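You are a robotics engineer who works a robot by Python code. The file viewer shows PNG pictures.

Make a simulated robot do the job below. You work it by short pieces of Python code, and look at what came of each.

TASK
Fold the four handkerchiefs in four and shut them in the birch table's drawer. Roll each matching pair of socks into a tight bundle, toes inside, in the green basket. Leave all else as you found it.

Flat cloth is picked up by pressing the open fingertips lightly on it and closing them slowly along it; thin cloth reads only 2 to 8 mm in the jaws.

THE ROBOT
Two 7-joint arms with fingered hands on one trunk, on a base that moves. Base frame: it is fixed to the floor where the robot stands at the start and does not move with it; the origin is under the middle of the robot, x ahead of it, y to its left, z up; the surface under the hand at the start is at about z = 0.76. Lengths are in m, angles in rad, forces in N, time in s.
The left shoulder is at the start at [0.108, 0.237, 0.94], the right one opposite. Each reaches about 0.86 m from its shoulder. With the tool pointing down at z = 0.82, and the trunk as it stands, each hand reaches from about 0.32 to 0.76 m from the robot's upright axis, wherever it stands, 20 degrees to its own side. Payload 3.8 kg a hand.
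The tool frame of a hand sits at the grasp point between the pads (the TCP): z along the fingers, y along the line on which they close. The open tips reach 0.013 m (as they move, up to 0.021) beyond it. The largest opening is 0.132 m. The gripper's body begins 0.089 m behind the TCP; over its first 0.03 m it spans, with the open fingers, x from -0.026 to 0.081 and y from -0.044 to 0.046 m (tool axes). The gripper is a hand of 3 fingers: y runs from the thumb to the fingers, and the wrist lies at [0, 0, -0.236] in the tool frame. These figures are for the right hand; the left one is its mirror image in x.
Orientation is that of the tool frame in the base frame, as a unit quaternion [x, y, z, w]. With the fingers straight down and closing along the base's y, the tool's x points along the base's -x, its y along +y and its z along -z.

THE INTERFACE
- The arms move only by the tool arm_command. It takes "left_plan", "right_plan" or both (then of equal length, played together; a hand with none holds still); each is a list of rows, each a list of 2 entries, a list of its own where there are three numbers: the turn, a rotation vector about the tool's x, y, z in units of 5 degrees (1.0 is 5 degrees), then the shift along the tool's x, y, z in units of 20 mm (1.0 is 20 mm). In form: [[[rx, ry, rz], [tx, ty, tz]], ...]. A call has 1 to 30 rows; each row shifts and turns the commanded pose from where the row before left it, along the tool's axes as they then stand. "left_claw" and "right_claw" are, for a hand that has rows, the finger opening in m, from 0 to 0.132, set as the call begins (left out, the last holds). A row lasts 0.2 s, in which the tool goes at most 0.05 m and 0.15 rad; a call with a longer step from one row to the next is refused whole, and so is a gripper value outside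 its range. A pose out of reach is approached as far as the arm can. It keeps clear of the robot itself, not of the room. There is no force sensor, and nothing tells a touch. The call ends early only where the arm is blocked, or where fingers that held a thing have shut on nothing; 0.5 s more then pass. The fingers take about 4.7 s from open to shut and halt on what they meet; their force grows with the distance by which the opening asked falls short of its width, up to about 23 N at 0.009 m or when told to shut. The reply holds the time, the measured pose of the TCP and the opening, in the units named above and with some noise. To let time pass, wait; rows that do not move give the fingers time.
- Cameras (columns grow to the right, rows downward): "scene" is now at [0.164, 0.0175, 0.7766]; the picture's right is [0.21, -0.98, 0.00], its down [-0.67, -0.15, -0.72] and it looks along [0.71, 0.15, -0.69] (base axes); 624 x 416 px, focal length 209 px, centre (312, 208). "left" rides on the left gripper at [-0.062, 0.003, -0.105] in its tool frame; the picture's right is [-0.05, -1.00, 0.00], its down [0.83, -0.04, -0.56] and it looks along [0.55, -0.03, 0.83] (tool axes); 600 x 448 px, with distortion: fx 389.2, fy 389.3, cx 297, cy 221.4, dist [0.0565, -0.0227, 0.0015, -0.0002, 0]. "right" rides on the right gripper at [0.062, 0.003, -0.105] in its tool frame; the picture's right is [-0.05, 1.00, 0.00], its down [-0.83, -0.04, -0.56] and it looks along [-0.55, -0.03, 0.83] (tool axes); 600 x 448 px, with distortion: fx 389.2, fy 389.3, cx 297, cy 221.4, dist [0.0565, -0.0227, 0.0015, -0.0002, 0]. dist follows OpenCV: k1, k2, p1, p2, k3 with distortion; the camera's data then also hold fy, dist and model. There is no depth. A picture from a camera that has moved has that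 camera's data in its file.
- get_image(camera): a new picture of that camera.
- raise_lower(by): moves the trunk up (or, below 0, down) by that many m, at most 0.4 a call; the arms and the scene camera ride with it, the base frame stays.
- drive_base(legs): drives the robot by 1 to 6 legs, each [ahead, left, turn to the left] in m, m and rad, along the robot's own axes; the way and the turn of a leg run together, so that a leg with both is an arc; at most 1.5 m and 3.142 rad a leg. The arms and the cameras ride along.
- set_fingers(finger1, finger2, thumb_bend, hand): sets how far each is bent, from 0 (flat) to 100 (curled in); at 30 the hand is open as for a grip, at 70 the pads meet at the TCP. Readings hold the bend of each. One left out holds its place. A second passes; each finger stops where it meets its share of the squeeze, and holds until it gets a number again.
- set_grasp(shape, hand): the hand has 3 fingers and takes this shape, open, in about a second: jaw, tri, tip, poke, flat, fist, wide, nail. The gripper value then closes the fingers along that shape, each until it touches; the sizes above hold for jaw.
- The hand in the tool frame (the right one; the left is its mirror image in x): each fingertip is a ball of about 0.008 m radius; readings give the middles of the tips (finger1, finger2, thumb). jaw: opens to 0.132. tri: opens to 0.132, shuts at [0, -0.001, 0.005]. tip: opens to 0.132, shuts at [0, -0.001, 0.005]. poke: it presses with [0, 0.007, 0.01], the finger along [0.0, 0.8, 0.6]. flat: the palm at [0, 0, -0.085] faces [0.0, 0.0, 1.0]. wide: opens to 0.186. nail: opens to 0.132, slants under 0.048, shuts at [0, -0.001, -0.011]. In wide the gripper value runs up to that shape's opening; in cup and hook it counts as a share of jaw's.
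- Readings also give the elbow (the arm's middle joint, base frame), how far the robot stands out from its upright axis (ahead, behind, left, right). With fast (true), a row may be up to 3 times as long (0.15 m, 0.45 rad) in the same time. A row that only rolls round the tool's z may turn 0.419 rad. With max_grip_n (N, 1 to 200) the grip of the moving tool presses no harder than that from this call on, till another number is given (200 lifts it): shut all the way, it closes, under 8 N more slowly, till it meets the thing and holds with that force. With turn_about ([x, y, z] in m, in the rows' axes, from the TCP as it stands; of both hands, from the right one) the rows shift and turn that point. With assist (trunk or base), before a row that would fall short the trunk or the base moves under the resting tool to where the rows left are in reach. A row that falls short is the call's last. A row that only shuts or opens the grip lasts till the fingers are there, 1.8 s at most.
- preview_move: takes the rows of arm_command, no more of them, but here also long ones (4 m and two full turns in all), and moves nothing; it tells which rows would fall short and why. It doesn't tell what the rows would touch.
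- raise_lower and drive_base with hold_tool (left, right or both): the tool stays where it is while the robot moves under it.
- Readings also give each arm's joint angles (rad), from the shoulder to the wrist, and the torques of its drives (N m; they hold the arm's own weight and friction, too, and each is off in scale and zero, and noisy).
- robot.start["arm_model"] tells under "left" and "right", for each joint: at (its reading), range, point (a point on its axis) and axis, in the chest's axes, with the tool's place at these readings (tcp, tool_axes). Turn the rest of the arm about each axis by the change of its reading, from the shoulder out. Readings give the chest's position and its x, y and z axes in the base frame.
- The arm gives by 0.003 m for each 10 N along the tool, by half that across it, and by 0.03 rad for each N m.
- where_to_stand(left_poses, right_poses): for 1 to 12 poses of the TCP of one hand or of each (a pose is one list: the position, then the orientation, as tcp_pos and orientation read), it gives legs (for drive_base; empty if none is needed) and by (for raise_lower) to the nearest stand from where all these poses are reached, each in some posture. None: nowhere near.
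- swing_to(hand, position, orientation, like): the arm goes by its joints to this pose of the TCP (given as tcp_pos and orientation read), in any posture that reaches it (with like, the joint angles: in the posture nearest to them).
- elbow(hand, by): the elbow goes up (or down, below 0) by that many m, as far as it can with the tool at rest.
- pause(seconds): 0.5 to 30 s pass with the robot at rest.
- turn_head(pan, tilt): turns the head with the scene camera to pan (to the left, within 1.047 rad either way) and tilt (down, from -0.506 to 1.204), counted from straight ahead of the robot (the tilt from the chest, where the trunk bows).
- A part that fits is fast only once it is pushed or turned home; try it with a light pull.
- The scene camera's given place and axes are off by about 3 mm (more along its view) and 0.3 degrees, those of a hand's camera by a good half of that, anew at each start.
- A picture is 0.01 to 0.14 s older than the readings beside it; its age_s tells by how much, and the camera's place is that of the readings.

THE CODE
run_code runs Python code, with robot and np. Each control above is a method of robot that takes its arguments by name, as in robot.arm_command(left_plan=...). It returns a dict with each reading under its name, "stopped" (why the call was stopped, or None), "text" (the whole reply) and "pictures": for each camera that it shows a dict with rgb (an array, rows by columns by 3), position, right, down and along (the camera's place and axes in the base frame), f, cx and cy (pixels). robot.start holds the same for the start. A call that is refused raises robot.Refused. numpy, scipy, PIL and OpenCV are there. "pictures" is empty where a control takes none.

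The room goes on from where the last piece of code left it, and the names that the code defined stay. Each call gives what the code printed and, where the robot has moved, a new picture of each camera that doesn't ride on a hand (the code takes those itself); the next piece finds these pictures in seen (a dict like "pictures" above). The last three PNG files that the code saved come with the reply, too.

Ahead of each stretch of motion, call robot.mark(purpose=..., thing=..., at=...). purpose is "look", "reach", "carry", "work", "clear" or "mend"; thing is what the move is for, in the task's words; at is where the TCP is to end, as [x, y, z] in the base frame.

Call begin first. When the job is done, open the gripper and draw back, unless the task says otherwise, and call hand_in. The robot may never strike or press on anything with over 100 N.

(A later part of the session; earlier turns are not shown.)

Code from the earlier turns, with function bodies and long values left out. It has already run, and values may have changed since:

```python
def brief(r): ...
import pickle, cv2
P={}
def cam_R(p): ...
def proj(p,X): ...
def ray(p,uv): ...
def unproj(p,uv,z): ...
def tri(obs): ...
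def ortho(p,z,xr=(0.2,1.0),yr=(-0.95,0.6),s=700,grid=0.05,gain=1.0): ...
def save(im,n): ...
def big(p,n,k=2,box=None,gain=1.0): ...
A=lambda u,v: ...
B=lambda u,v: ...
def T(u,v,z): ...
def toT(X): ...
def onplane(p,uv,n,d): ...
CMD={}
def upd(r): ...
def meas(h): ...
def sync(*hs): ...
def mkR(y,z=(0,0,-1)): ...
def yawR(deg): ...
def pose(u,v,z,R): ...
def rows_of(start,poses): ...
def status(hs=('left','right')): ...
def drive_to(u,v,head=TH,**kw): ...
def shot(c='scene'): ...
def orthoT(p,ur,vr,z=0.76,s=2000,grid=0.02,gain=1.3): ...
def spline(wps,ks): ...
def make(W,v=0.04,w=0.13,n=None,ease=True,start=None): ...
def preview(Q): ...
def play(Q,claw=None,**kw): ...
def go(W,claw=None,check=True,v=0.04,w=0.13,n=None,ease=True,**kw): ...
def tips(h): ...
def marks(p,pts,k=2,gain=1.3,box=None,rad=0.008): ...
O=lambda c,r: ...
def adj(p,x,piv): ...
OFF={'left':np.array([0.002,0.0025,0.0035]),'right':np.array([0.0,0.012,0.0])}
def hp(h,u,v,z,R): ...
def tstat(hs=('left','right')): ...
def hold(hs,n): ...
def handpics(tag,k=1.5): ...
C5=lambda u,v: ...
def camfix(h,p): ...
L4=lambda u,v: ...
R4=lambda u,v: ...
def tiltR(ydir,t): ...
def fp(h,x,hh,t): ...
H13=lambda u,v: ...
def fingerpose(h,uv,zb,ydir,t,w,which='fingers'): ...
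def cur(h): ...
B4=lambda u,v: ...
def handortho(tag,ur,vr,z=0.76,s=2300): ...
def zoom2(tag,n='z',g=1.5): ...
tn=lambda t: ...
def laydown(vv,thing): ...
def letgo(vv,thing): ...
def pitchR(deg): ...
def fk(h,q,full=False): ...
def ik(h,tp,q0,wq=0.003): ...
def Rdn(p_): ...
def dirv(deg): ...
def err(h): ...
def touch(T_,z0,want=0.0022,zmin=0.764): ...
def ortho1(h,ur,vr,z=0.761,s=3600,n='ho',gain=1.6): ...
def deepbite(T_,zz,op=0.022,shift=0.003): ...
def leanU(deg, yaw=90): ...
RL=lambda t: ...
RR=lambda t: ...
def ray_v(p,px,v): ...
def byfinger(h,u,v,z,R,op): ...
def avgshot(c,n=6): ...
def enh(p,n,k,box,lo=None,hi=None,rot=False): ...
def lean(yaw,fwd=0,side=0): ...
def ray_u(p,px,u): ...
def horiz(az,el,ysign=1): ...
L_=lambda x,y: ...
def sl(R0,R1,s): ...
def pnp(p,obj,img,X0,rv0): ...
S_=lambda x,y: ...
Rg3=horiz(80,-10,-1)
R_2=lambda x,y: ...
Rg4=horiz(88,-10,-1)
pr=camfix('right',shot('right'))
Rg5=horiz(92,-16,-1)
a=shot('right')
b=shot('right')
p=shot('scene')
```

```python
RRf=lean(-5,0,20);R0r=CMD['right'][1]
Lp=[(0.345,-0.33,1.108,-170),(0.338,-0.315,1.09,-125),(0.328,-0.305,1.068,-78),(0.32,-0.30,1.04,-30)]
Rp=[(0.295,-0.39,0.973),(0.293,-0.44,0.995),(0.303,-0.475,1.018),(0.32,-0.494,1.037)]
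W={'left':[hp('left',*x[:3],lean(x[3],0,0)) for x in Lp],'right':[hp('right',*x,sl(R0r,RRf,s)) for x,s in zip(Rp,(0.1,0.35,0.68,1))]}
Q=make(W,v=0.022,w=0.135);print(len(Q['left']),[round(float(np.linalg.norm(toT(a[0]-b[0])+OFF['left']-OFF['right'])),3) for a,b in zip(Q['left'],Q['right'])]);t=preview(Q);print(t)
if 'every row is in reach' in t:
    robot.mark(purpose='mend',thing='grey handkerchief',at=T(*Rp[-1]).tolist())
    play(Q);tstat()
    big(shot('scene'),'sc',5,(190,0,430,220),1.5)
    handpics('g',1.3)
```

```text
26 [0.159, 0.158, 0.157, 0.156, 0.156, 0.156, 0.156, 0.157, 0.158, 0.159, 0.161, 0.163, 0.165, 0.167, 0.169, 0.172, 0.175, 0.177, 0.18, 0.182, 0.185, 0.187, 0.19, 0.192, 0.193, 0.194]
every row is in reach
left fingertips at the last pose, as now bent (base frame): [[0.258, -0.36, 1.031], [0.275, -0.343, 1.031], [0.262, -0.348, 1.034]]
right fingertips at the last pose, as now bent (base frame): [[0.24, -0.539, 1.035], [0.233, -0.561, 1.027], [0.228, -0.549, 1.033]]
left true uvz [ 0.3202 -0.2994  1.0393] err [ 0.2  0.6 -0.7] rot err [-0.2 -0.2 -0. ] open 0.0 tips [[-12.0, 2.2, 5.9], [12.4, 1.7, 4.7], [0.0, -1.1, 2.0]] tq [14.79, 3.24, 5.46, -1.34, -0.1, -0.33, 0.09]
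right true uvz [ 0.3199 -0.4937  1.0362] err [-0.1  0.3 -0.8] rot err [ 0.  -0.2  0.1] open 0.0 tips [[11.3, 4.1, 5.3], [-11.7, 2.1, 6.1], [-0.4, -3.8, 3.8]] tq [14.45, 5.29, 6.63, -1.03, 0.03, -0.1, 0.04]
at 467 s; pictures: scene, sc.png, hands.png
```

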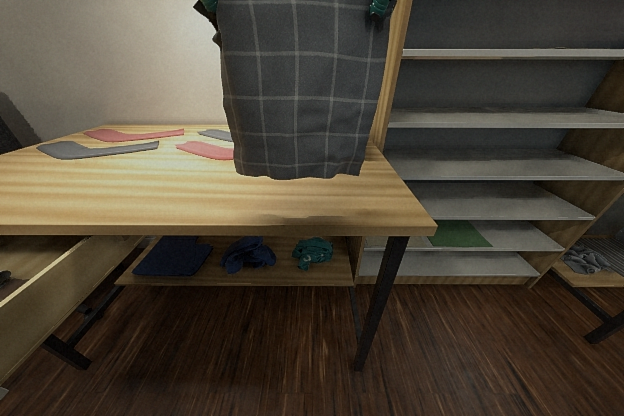

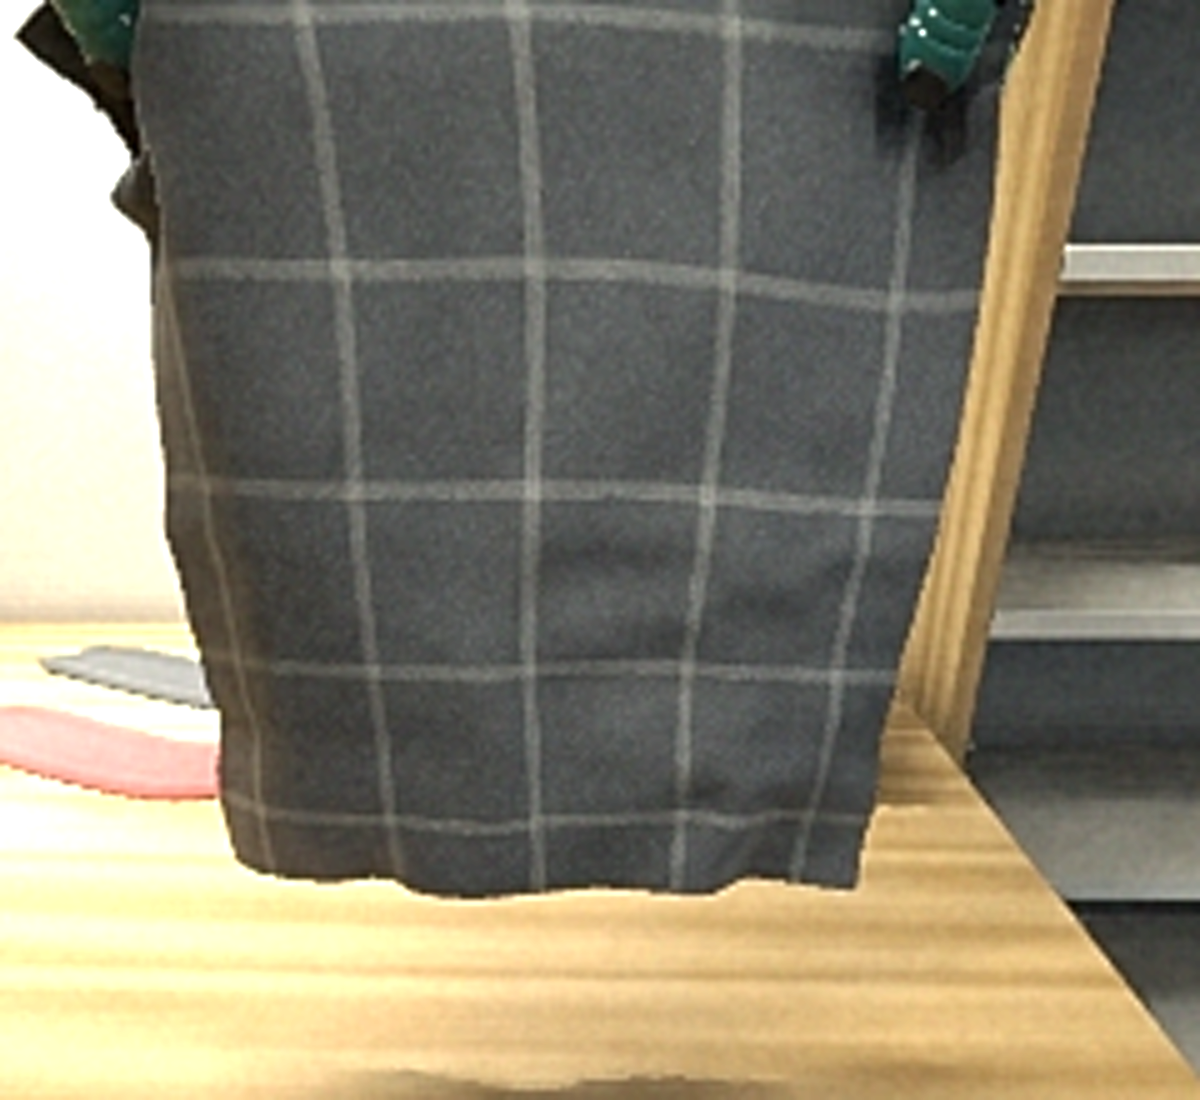

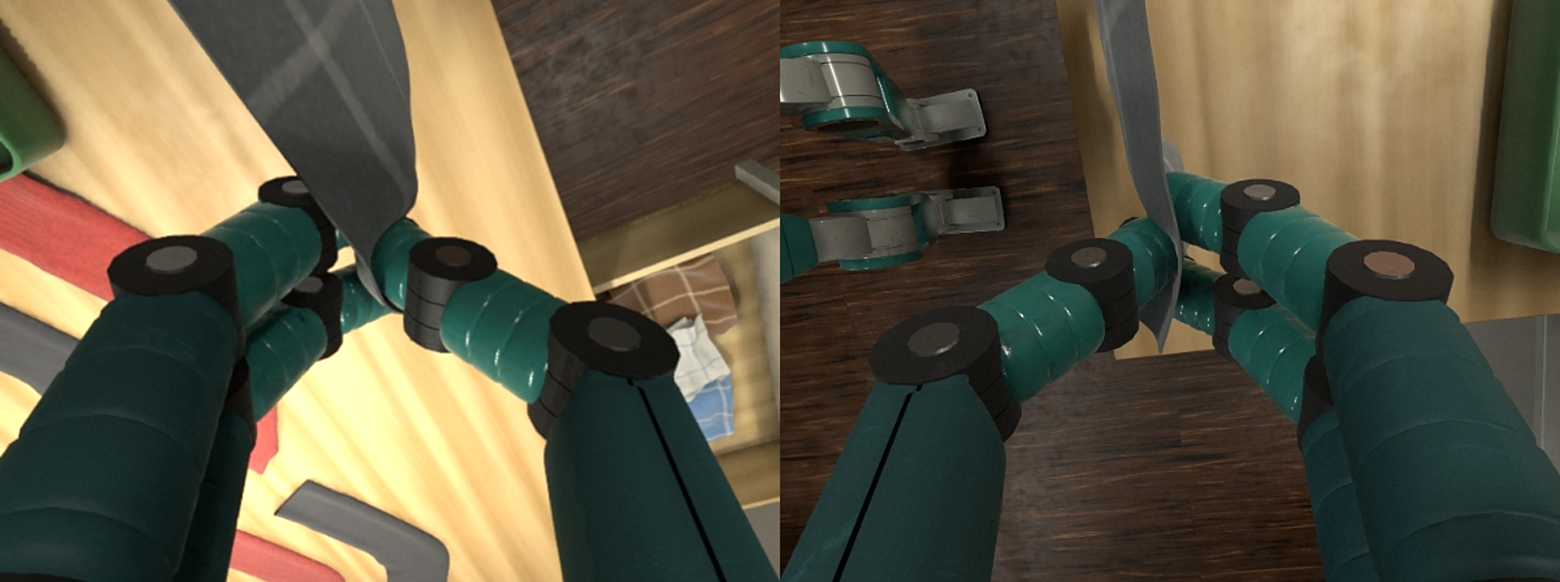

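```python
RLf=lean(-8,0,22)
W={'left':[hp('left',0.325,-0.292,1.003,RLf)],'right':[hp('right',0.325,-0.494,1.0,RRf)]}
robot.mark(purpose='work',thing='grey handkerchief',at=T(0.325,-0.506,1.0).tolist())
r=go(W,v=0.012,w=0.08)
if r is not None:
    tstat();p=shot('scene');big(p,'sc',5,(190,0,430,240),1.5);handpics('g',1.3)
```

```text
left true uvz [ 0.3255 -0.2924  1.0027] err [ 0.5 -0.4 -0.3] rot err [ 0.1 -0.2 -0.3] open 0.0 tips [[-12.1, 3.5, 6.7], [12.4, 1.7, 4.7], [0.0, 0.6, 1.8]] tq [15.56, 4.76, 3.78, -2.3, -0.44, -1.07, 0.09]
right true uvz [ 0.3244 -0.493   0.9996] err [-0.6  1.  -0.4] rot err [-0.1 -0.1  0.1] open 0.0 tips [[11.3, 4.1, 5.3], [-11.7, 2.1, 6.1], [-0.4, -3.8, 3.8]] tq [13.85, 6.36, 6.44, -0.57, -0.26, -0.27, 0.02]
at 470 s; pictures: scene, sc.png, hands.png
```

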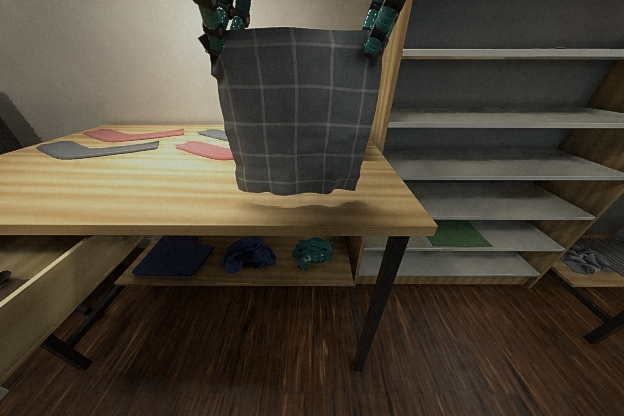

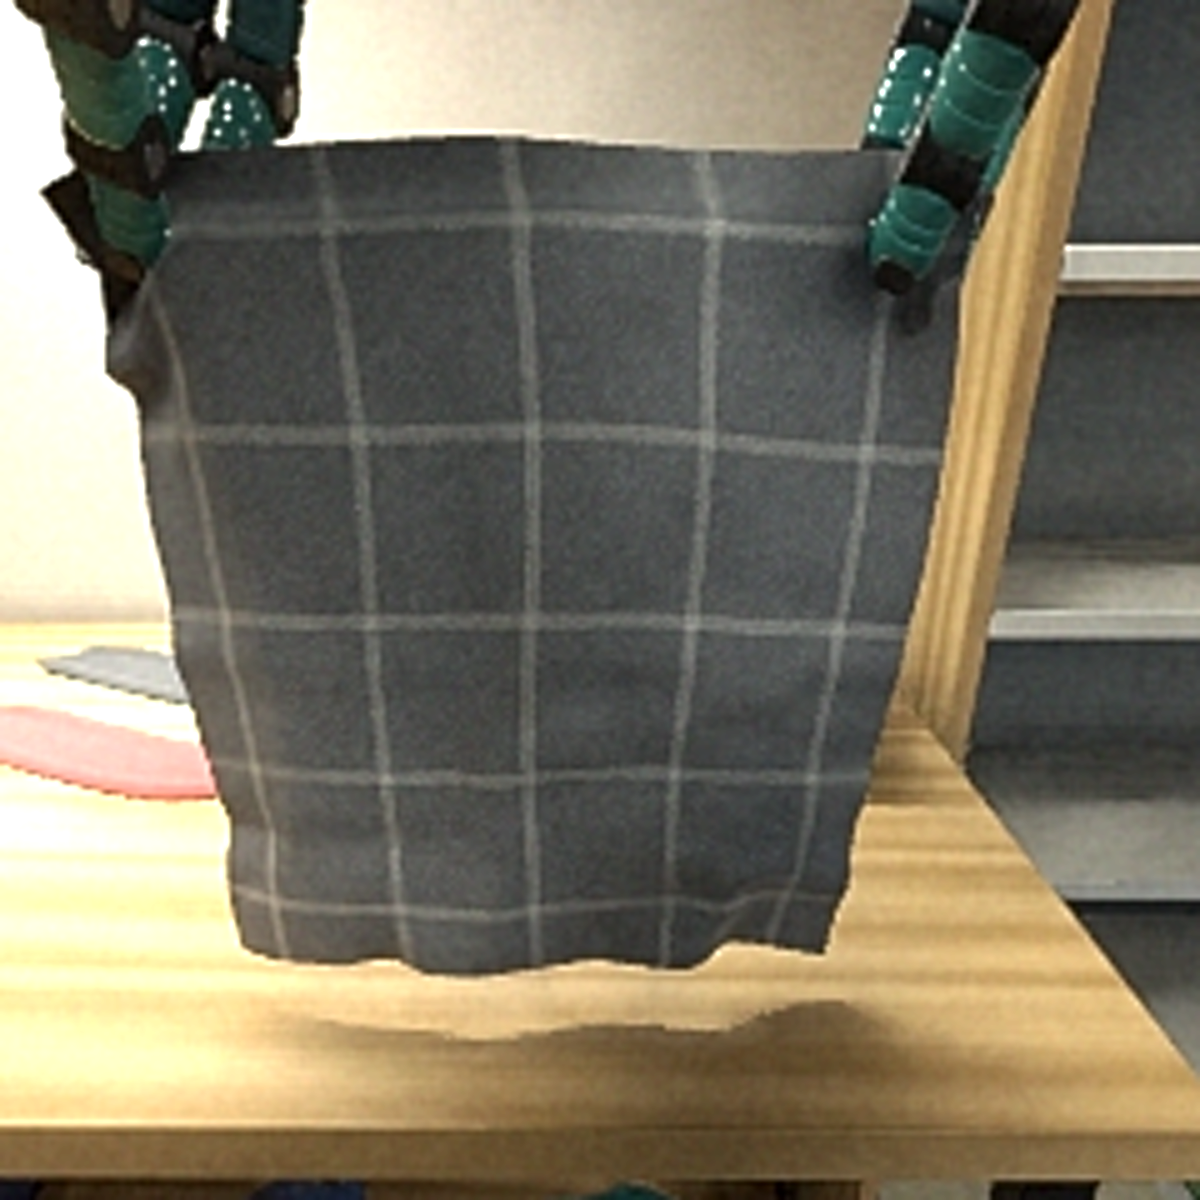

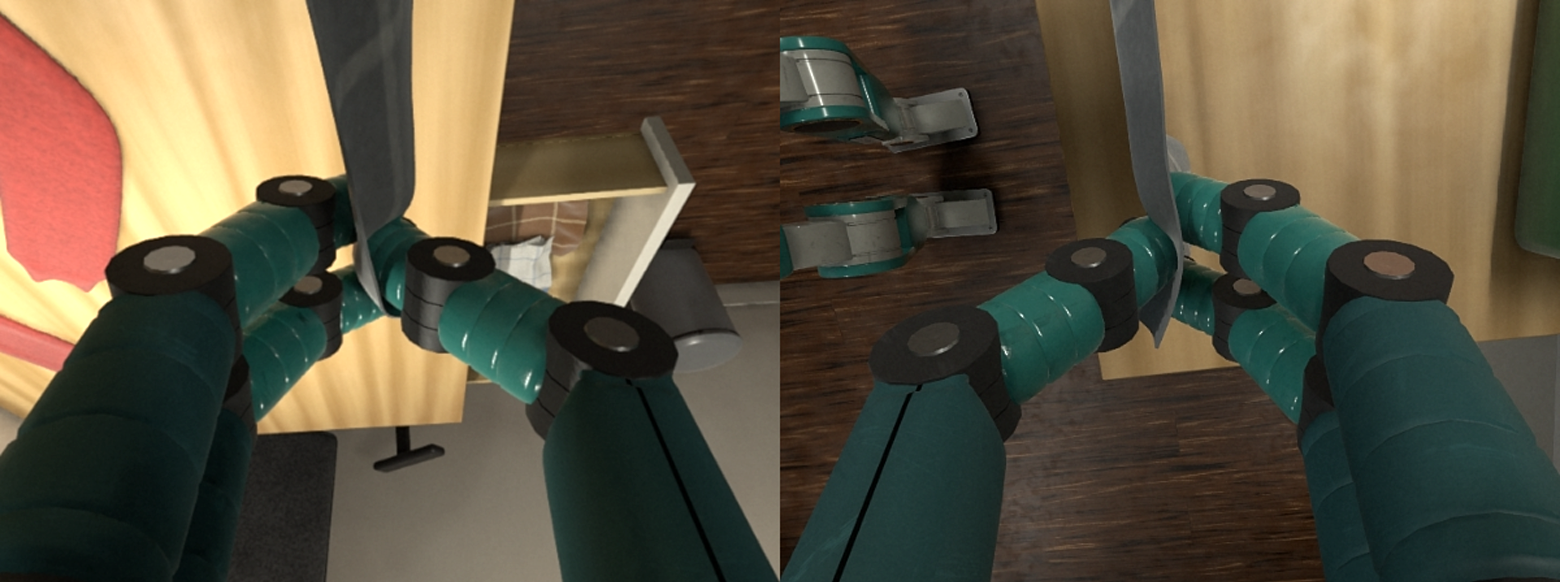

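```python
vL,vR=-0.295,-0.494
def pair(u,z,f,sl_=(22,20)): return hp('left',u,vL,z+0.002,lean(-8,f,sl_[0])),hp('right',u,vR,z,lean(-5,f,sl_[1]))
def pairs(L): x=[pair(*a) for a in L];return {'left':[a[0] for a in x],'right':[a[1] for a in x]}
W=pairs([(0.322,0.985,0),(0.345,0.962,0),(0.40,0.93,0),(0.45,0.895,0),(0.458,0.868,4)])
robot.mark(purpose='work',thing='grey handkerchief',at=T(0.458,-0.506,0.868).tolist())
r=go(W,v=0.014,w=0.08)
if r is not None:
    tstat();p=shot('scene');big(p,'sc',6,(210,70,410,230),1.5);handpics('g',1.3)
    save(orthoT(p,(0.24,0.52),(-0.58,-0.22),z=0.761,s=3000,gain=1.4),'o')
```

```text
NOT RUN: left hand would fall short: row 14 (row 14: the arm is stretched; short by 0.004 m and 0.0 rad; another posture of the arm reaches the last pose; with assist the robot looks for a place from which the rows are in reach)
left fingertips at the last pose, as now bent (base frame): [[0.402, -0.377, 0.856], [0.406, -0.355, 0.867], [0.401, -0.367, 0.865]]
right fingertips at the last pose, as now bent (base frame): [[0.376, -0.563, 0.866], [0.368, -0.584, 0.858], [0.365, -0.572, 0.864]]
at 470 s; pictures: scene
```

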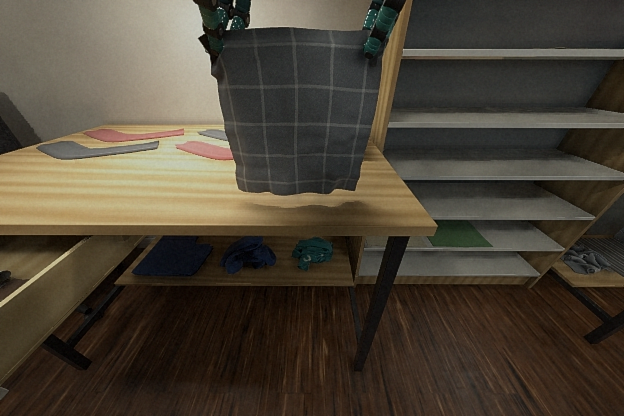

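```python
W=pairs([(0.32,0.985,0),(0.343,0.962,0),(0.397,0.93,3),(0.445,0.895,8),(0.452,0.868,11)])
r=go(W,v=0.014,w=0.08)
if r is not None:
    tstat();p=shot('scene');big(p,'sc',6,(210,70,410,230),1.5);handpics('g',1.3)
    save(orthoT(p,(0.24,0.52),(-0.58,-0.22),z=0.761,s=3000,gain=1.4),'o')
```

```text
left true uvz [ 0.452  -0.2946  0.8701] err [-0.   0.4  0.1] rot err [ 0.2 -0.1 -0.1] open 0.0 tips [[-12.1, 3.5, 6.7], [12.4, 1.7, 4.7], [0.0, 0.6, 1.8]] tq [17.89, 5.26, 3.5, -2.06, -0.33, -0.28, 0.03]
right true uvz [ 0.4516 -0.4937  0.8674] err [-0.4  0.3 -0.6] rot err [ 0.3 -0.1 -0.1] open 0.0 tips [[11.3, 4.1, 5.3], [-11.7, 2.1, 6.1], [-0.4, -3.8, 3.8]] tq [16.11, 5.17, 6.45, 0.25, 0.0, 0.32, 0.1]
at 477 s; pictures: scene, sc.png, hands.png, o.png
```

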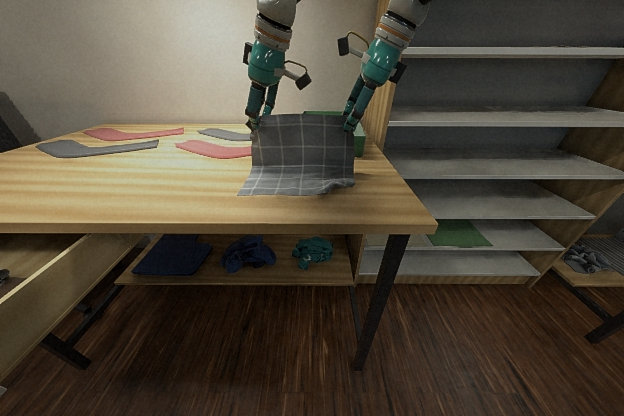

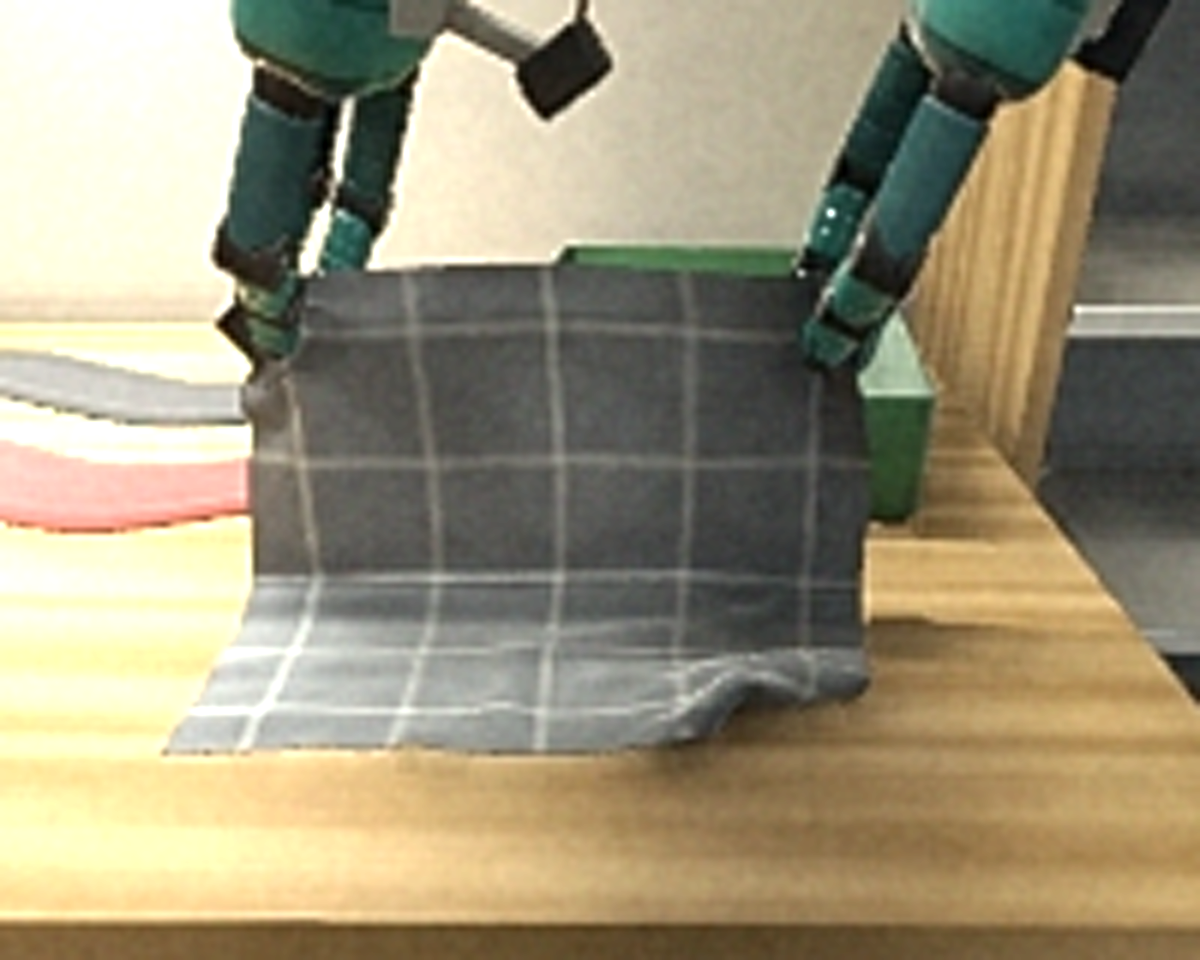

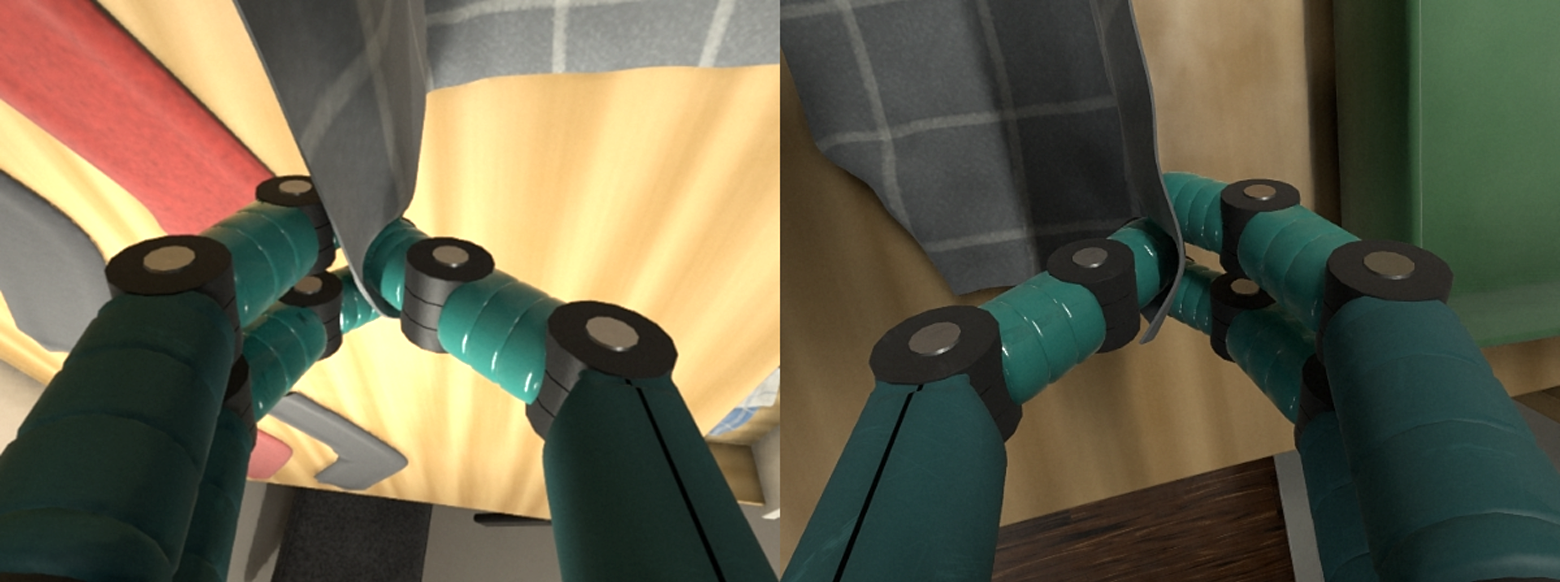

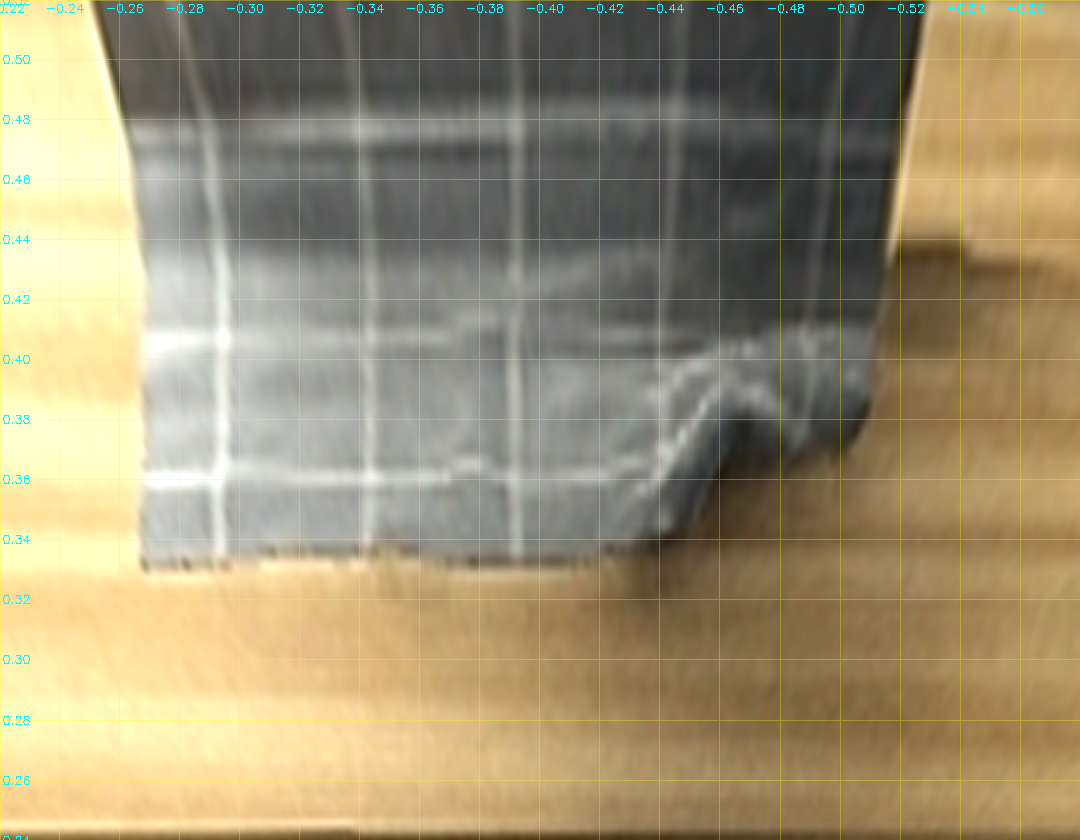

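```python
robot.mark(purpose='mend',thing='grey handkerchief',at=T(0.27,-0.506,0.868).tolist())
W=pairs([(0.44,0.92,9),(0.422,0.975,6),(0.415,1.005,5)])
r=go(W,v=0.02,w=0.08)
if r is not None:
    s1=shot('scene');big(s1,'s1',5,(190,0,430,240),1.5)
    W=pairs([(0.408,0.986,4),(0.383,0.962,3),(0.328,0.93,1),(0.28,0.895,0),(0.272,0.868,0)])
    r=go(W,v=0.014,w=0.08)
    tstat();p=shot('scene');big(p,'sc',5,(180,60,430,250),1.5);handpics('g',1.3)
```

```text
left true uvz [ 0.2724 -0.2942  0.8696] err [ 0.4  0.8 -0.4] rot err [ 0.   0.  -0.3] open 0.0 tips [[-12.1, 3.5, 6.7], [12.4, 1.7, 4.7], [0.0, 0.6, 1.8]] tq [14.33, 4.73, 4.54, -1.17, -0.11, -0.71, 0.0]
right true uvz [ 0.2714 -0.4932  0.8678] err [-0.6  0.8 -0.2] rot err [-0.2 -0.4 -0. ] open 0.0 tips [[11.3, 4.1, 5.3], [-12.1, 3.1, 6.5], [0.1, -2.7, 2.5]] tq [13.09, 5.16, 6.98, -0.07, -0.04, -0.14, 0.07]
at 484 s; pictures: scene, s1.png, sc.png, hands.png
```

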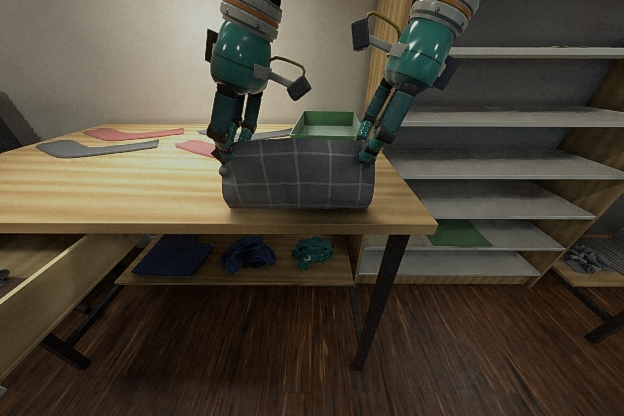

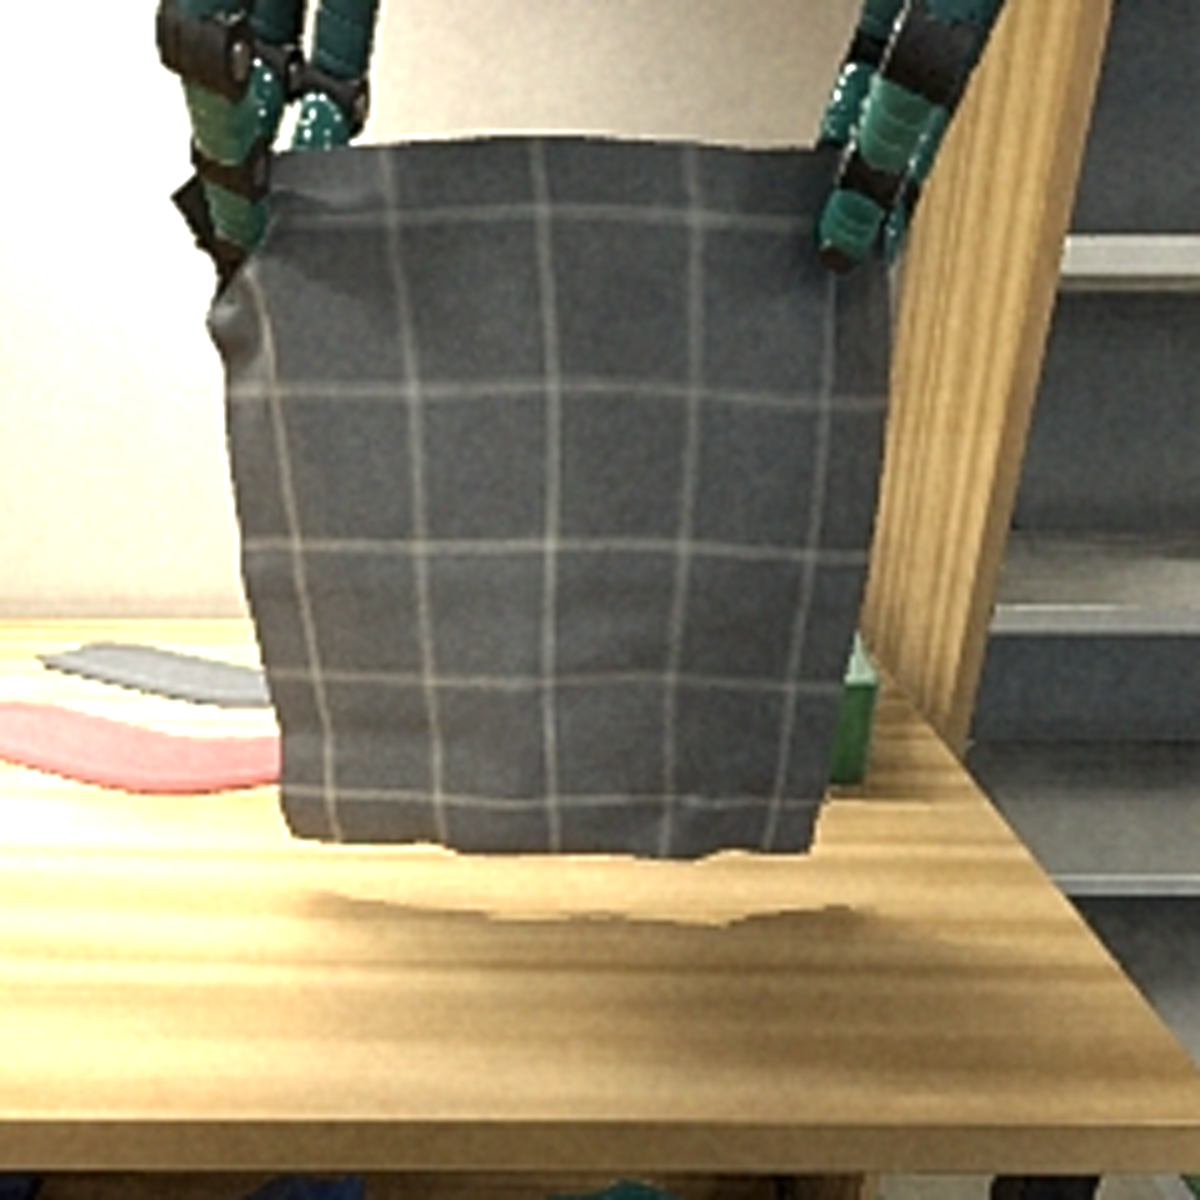

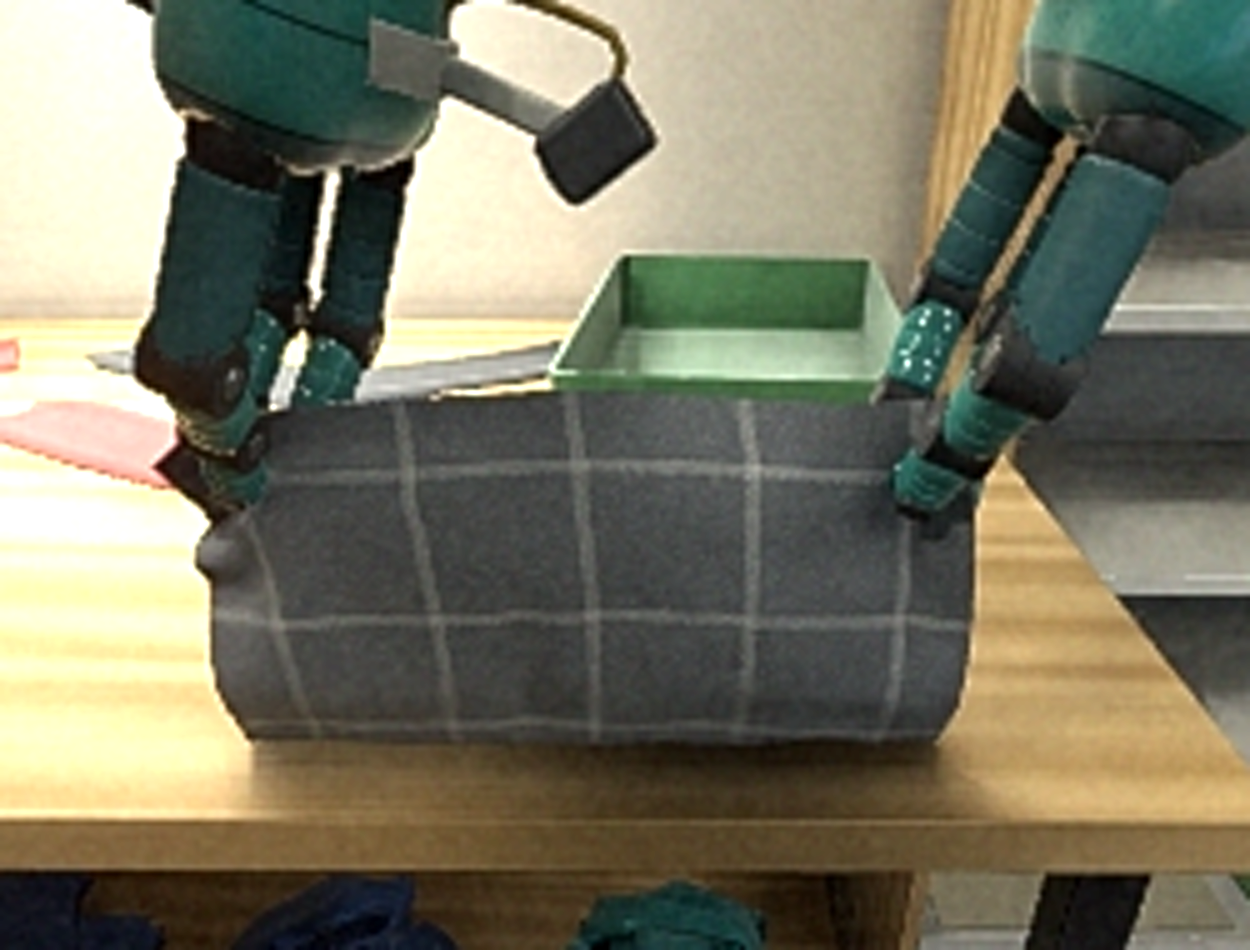

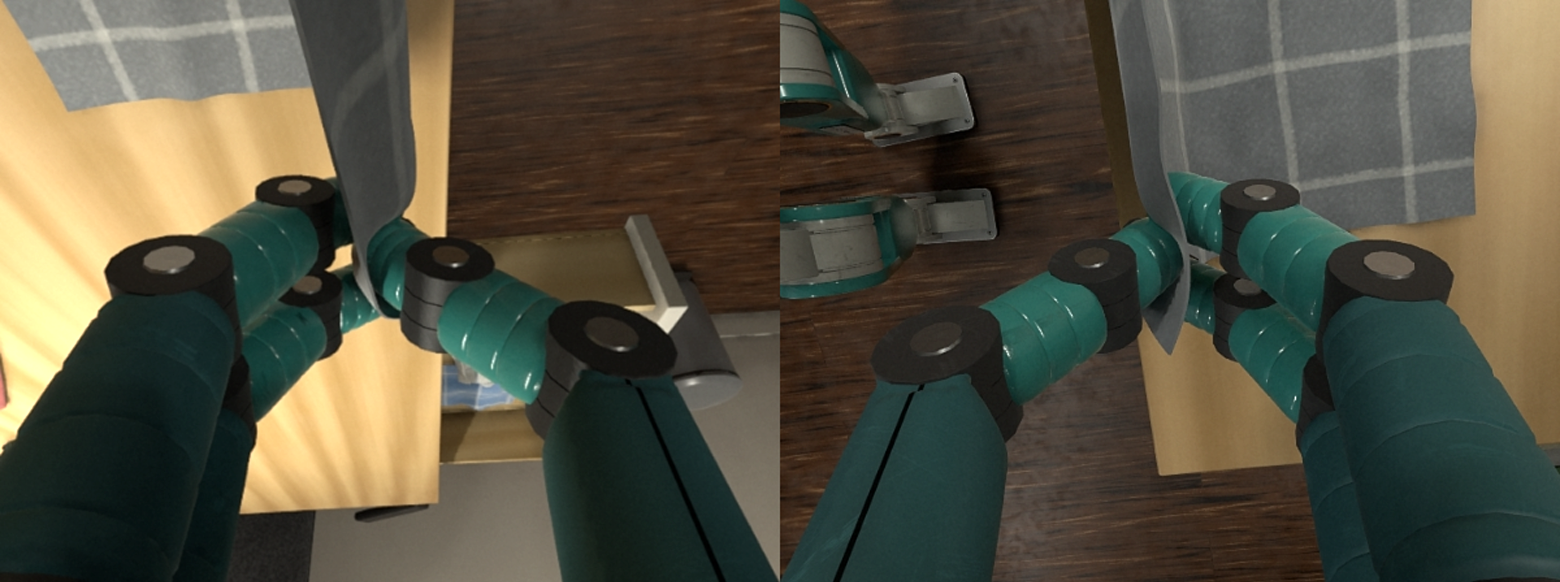

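```python
def ray_z(p,px,z):
    d=toT(ray(p,px)[0]);o=toT(p['position']);return o+d*(z-o[2])/d[2]
cl=ray_z(camfix('left',P['gleft']),np.array([68/1.3,110/1.3]),0.761);cr=ray_z(camfix('right',P['gright']),np.array([696/1.3,213/1.3]),0.761);print(cl,cr)
ue=(cl[0]+cr[0])/2
W=pairs([(0.30,0.853,-3,(20,17)),(0.335,0.822,-12,(16,12)),(ue-0.033,0.795,-20,(12,8)),(ue-0.027,0.782,-24,(10,6))])
Q=make(W,v=0.012,w=0.08);print(preview(Q))
```

```text
[ 0.40177263 -0.26686341  0.761     ] [ 0.39798411 -0.51070826  0.761     ]
left hand would fall short: row 12, 13, 14 (row 12: the arm is stretched; short by 0.004 m and 0.017 rad; the last pose is in reach with the trunk moved by -0.05 m; with assist the robot looks for a place from which the rows are in reach)
right hand would fall short: row 13, 14 (row 13: the arm is stretched; short by 0.005 m and 0.017 rad; the last pose is in reach with the trunk moved by -0.05 m; with assist the robot looks for a place from which the rows are in reach)
left fingertips at the last pose, as now bent (base frame): [[0.315, -0.364, 0.771], [0.32, -0.341, 0.777], [0.316, -0.353, 0.778]]
right fingertips at the last pose, as now bent (base frame): [[0.289, -0.548, 0.776], [0.282, -0.571, 0.775], [0.281, -0.559, 0.781]]
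at 484 s; pictures: scene
```

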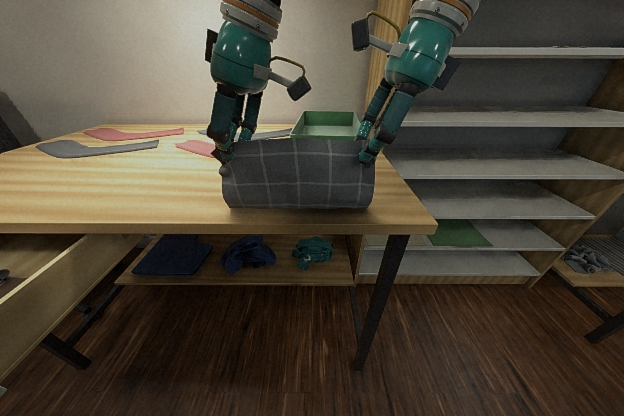

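```python
vL,vR=-0.290,-0.489
W=pairs([(0.30,0.853,-2,(20,17)),(0.335,0.822,-7,(16,12)),(ue-0.034,0.795,-11,(12,8)),(ue-0.026,0.781,-13,(10,6))])
robot.mark(purpose='work',thing='grey handkerchief',at=T(ue-0.026,-0.501,0.781).tolist())
r=go(W,v=0.012,w=0.08)
if r is not None:
    tstat();p=shot('scene');big(p,'sc',6,(210,90,410,240),1.5);handpics('g',1.3)
```

```text
left true uvz [ 0.374  -0.2894  0.7825] err [ 0.1  0.6 -0.5] rot err [-0.4  0.1  0.1] open 0.0 tips [[-12.1, 3.5, 6.7], [12.6, 2.1, 6.0], [0.0, 0.6, 1.8]] tq [17.49, 5.03, 3.11, -0.9, -0.15, -0.29, 0.07]
right true uvz [ 0.3731 -0.4884  0.7813] err [-0.8  0.6  0.3] rot err [ 0.2 -0.1  0.1] open 0.0 tips [[11.3, 4.1, 5.3], [-12.1, 3.1, 6.5], [0.1, -2.7, 2.5]] tq [16.67, 5.05, 4.25, -0.01, -0.15, -0.18, -0.04]
at 488 s; pictures: scene, sc.png, hands.png
```

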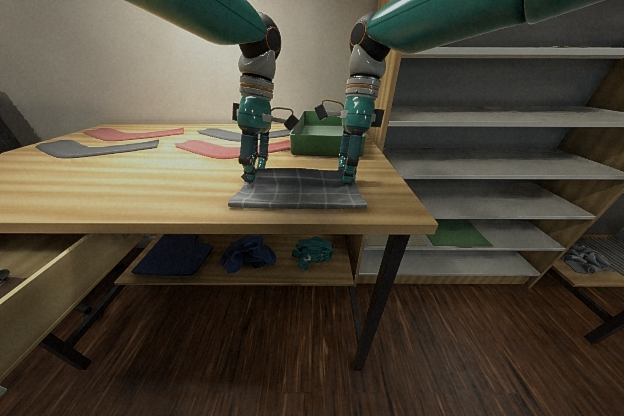

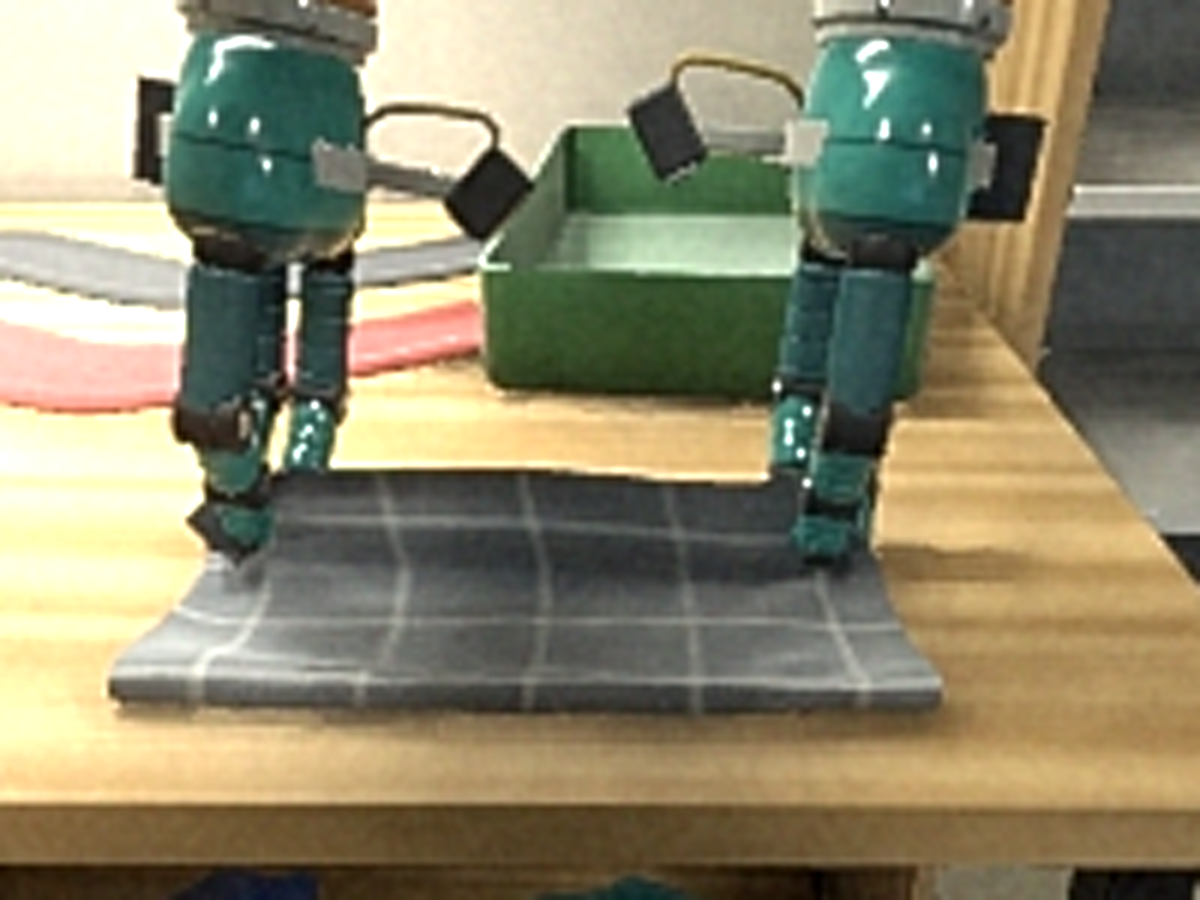

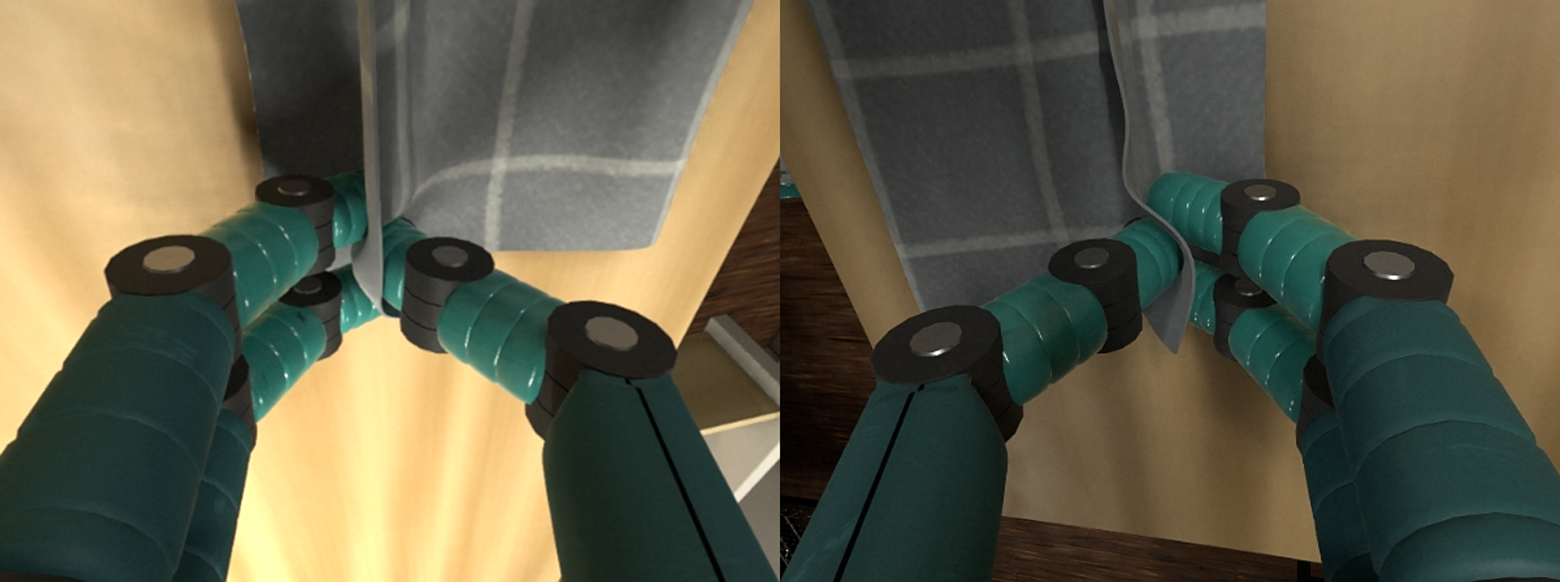

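```python
robot.mark(purpose='clear',thing='grey handkerchief',at=T(0.40,-0.50,0.84).tolist())
W=pairs([(0.392,0.781,-4,(6,3))]);r=go(W,n=6,ease=False,claw={'left':0.035,'right':0.035})
s1=shot('scene');big(s1,'s1',6,(210,90,410,240),1.5)
W=pairs([(0.408,0.780,3,(4,2)),(0.42,0.784,6,(2,0)),(0.42,0.81,6,(0,0)),(0.40,0.845,4,(0,0))]);r=go(W,v=0.014,w=0.08,claw={'left':0.02,'right':0.02})
p=shot('scene');big(p,'sc',6,(210,90,410,240),1.5)
handortho('g',(0.25,0.45),(-0.54,-0.24),z=0.762,s=2600)
```

```text
at 492 s; pictures: scene, s1.png, sc.png, ho.png
```

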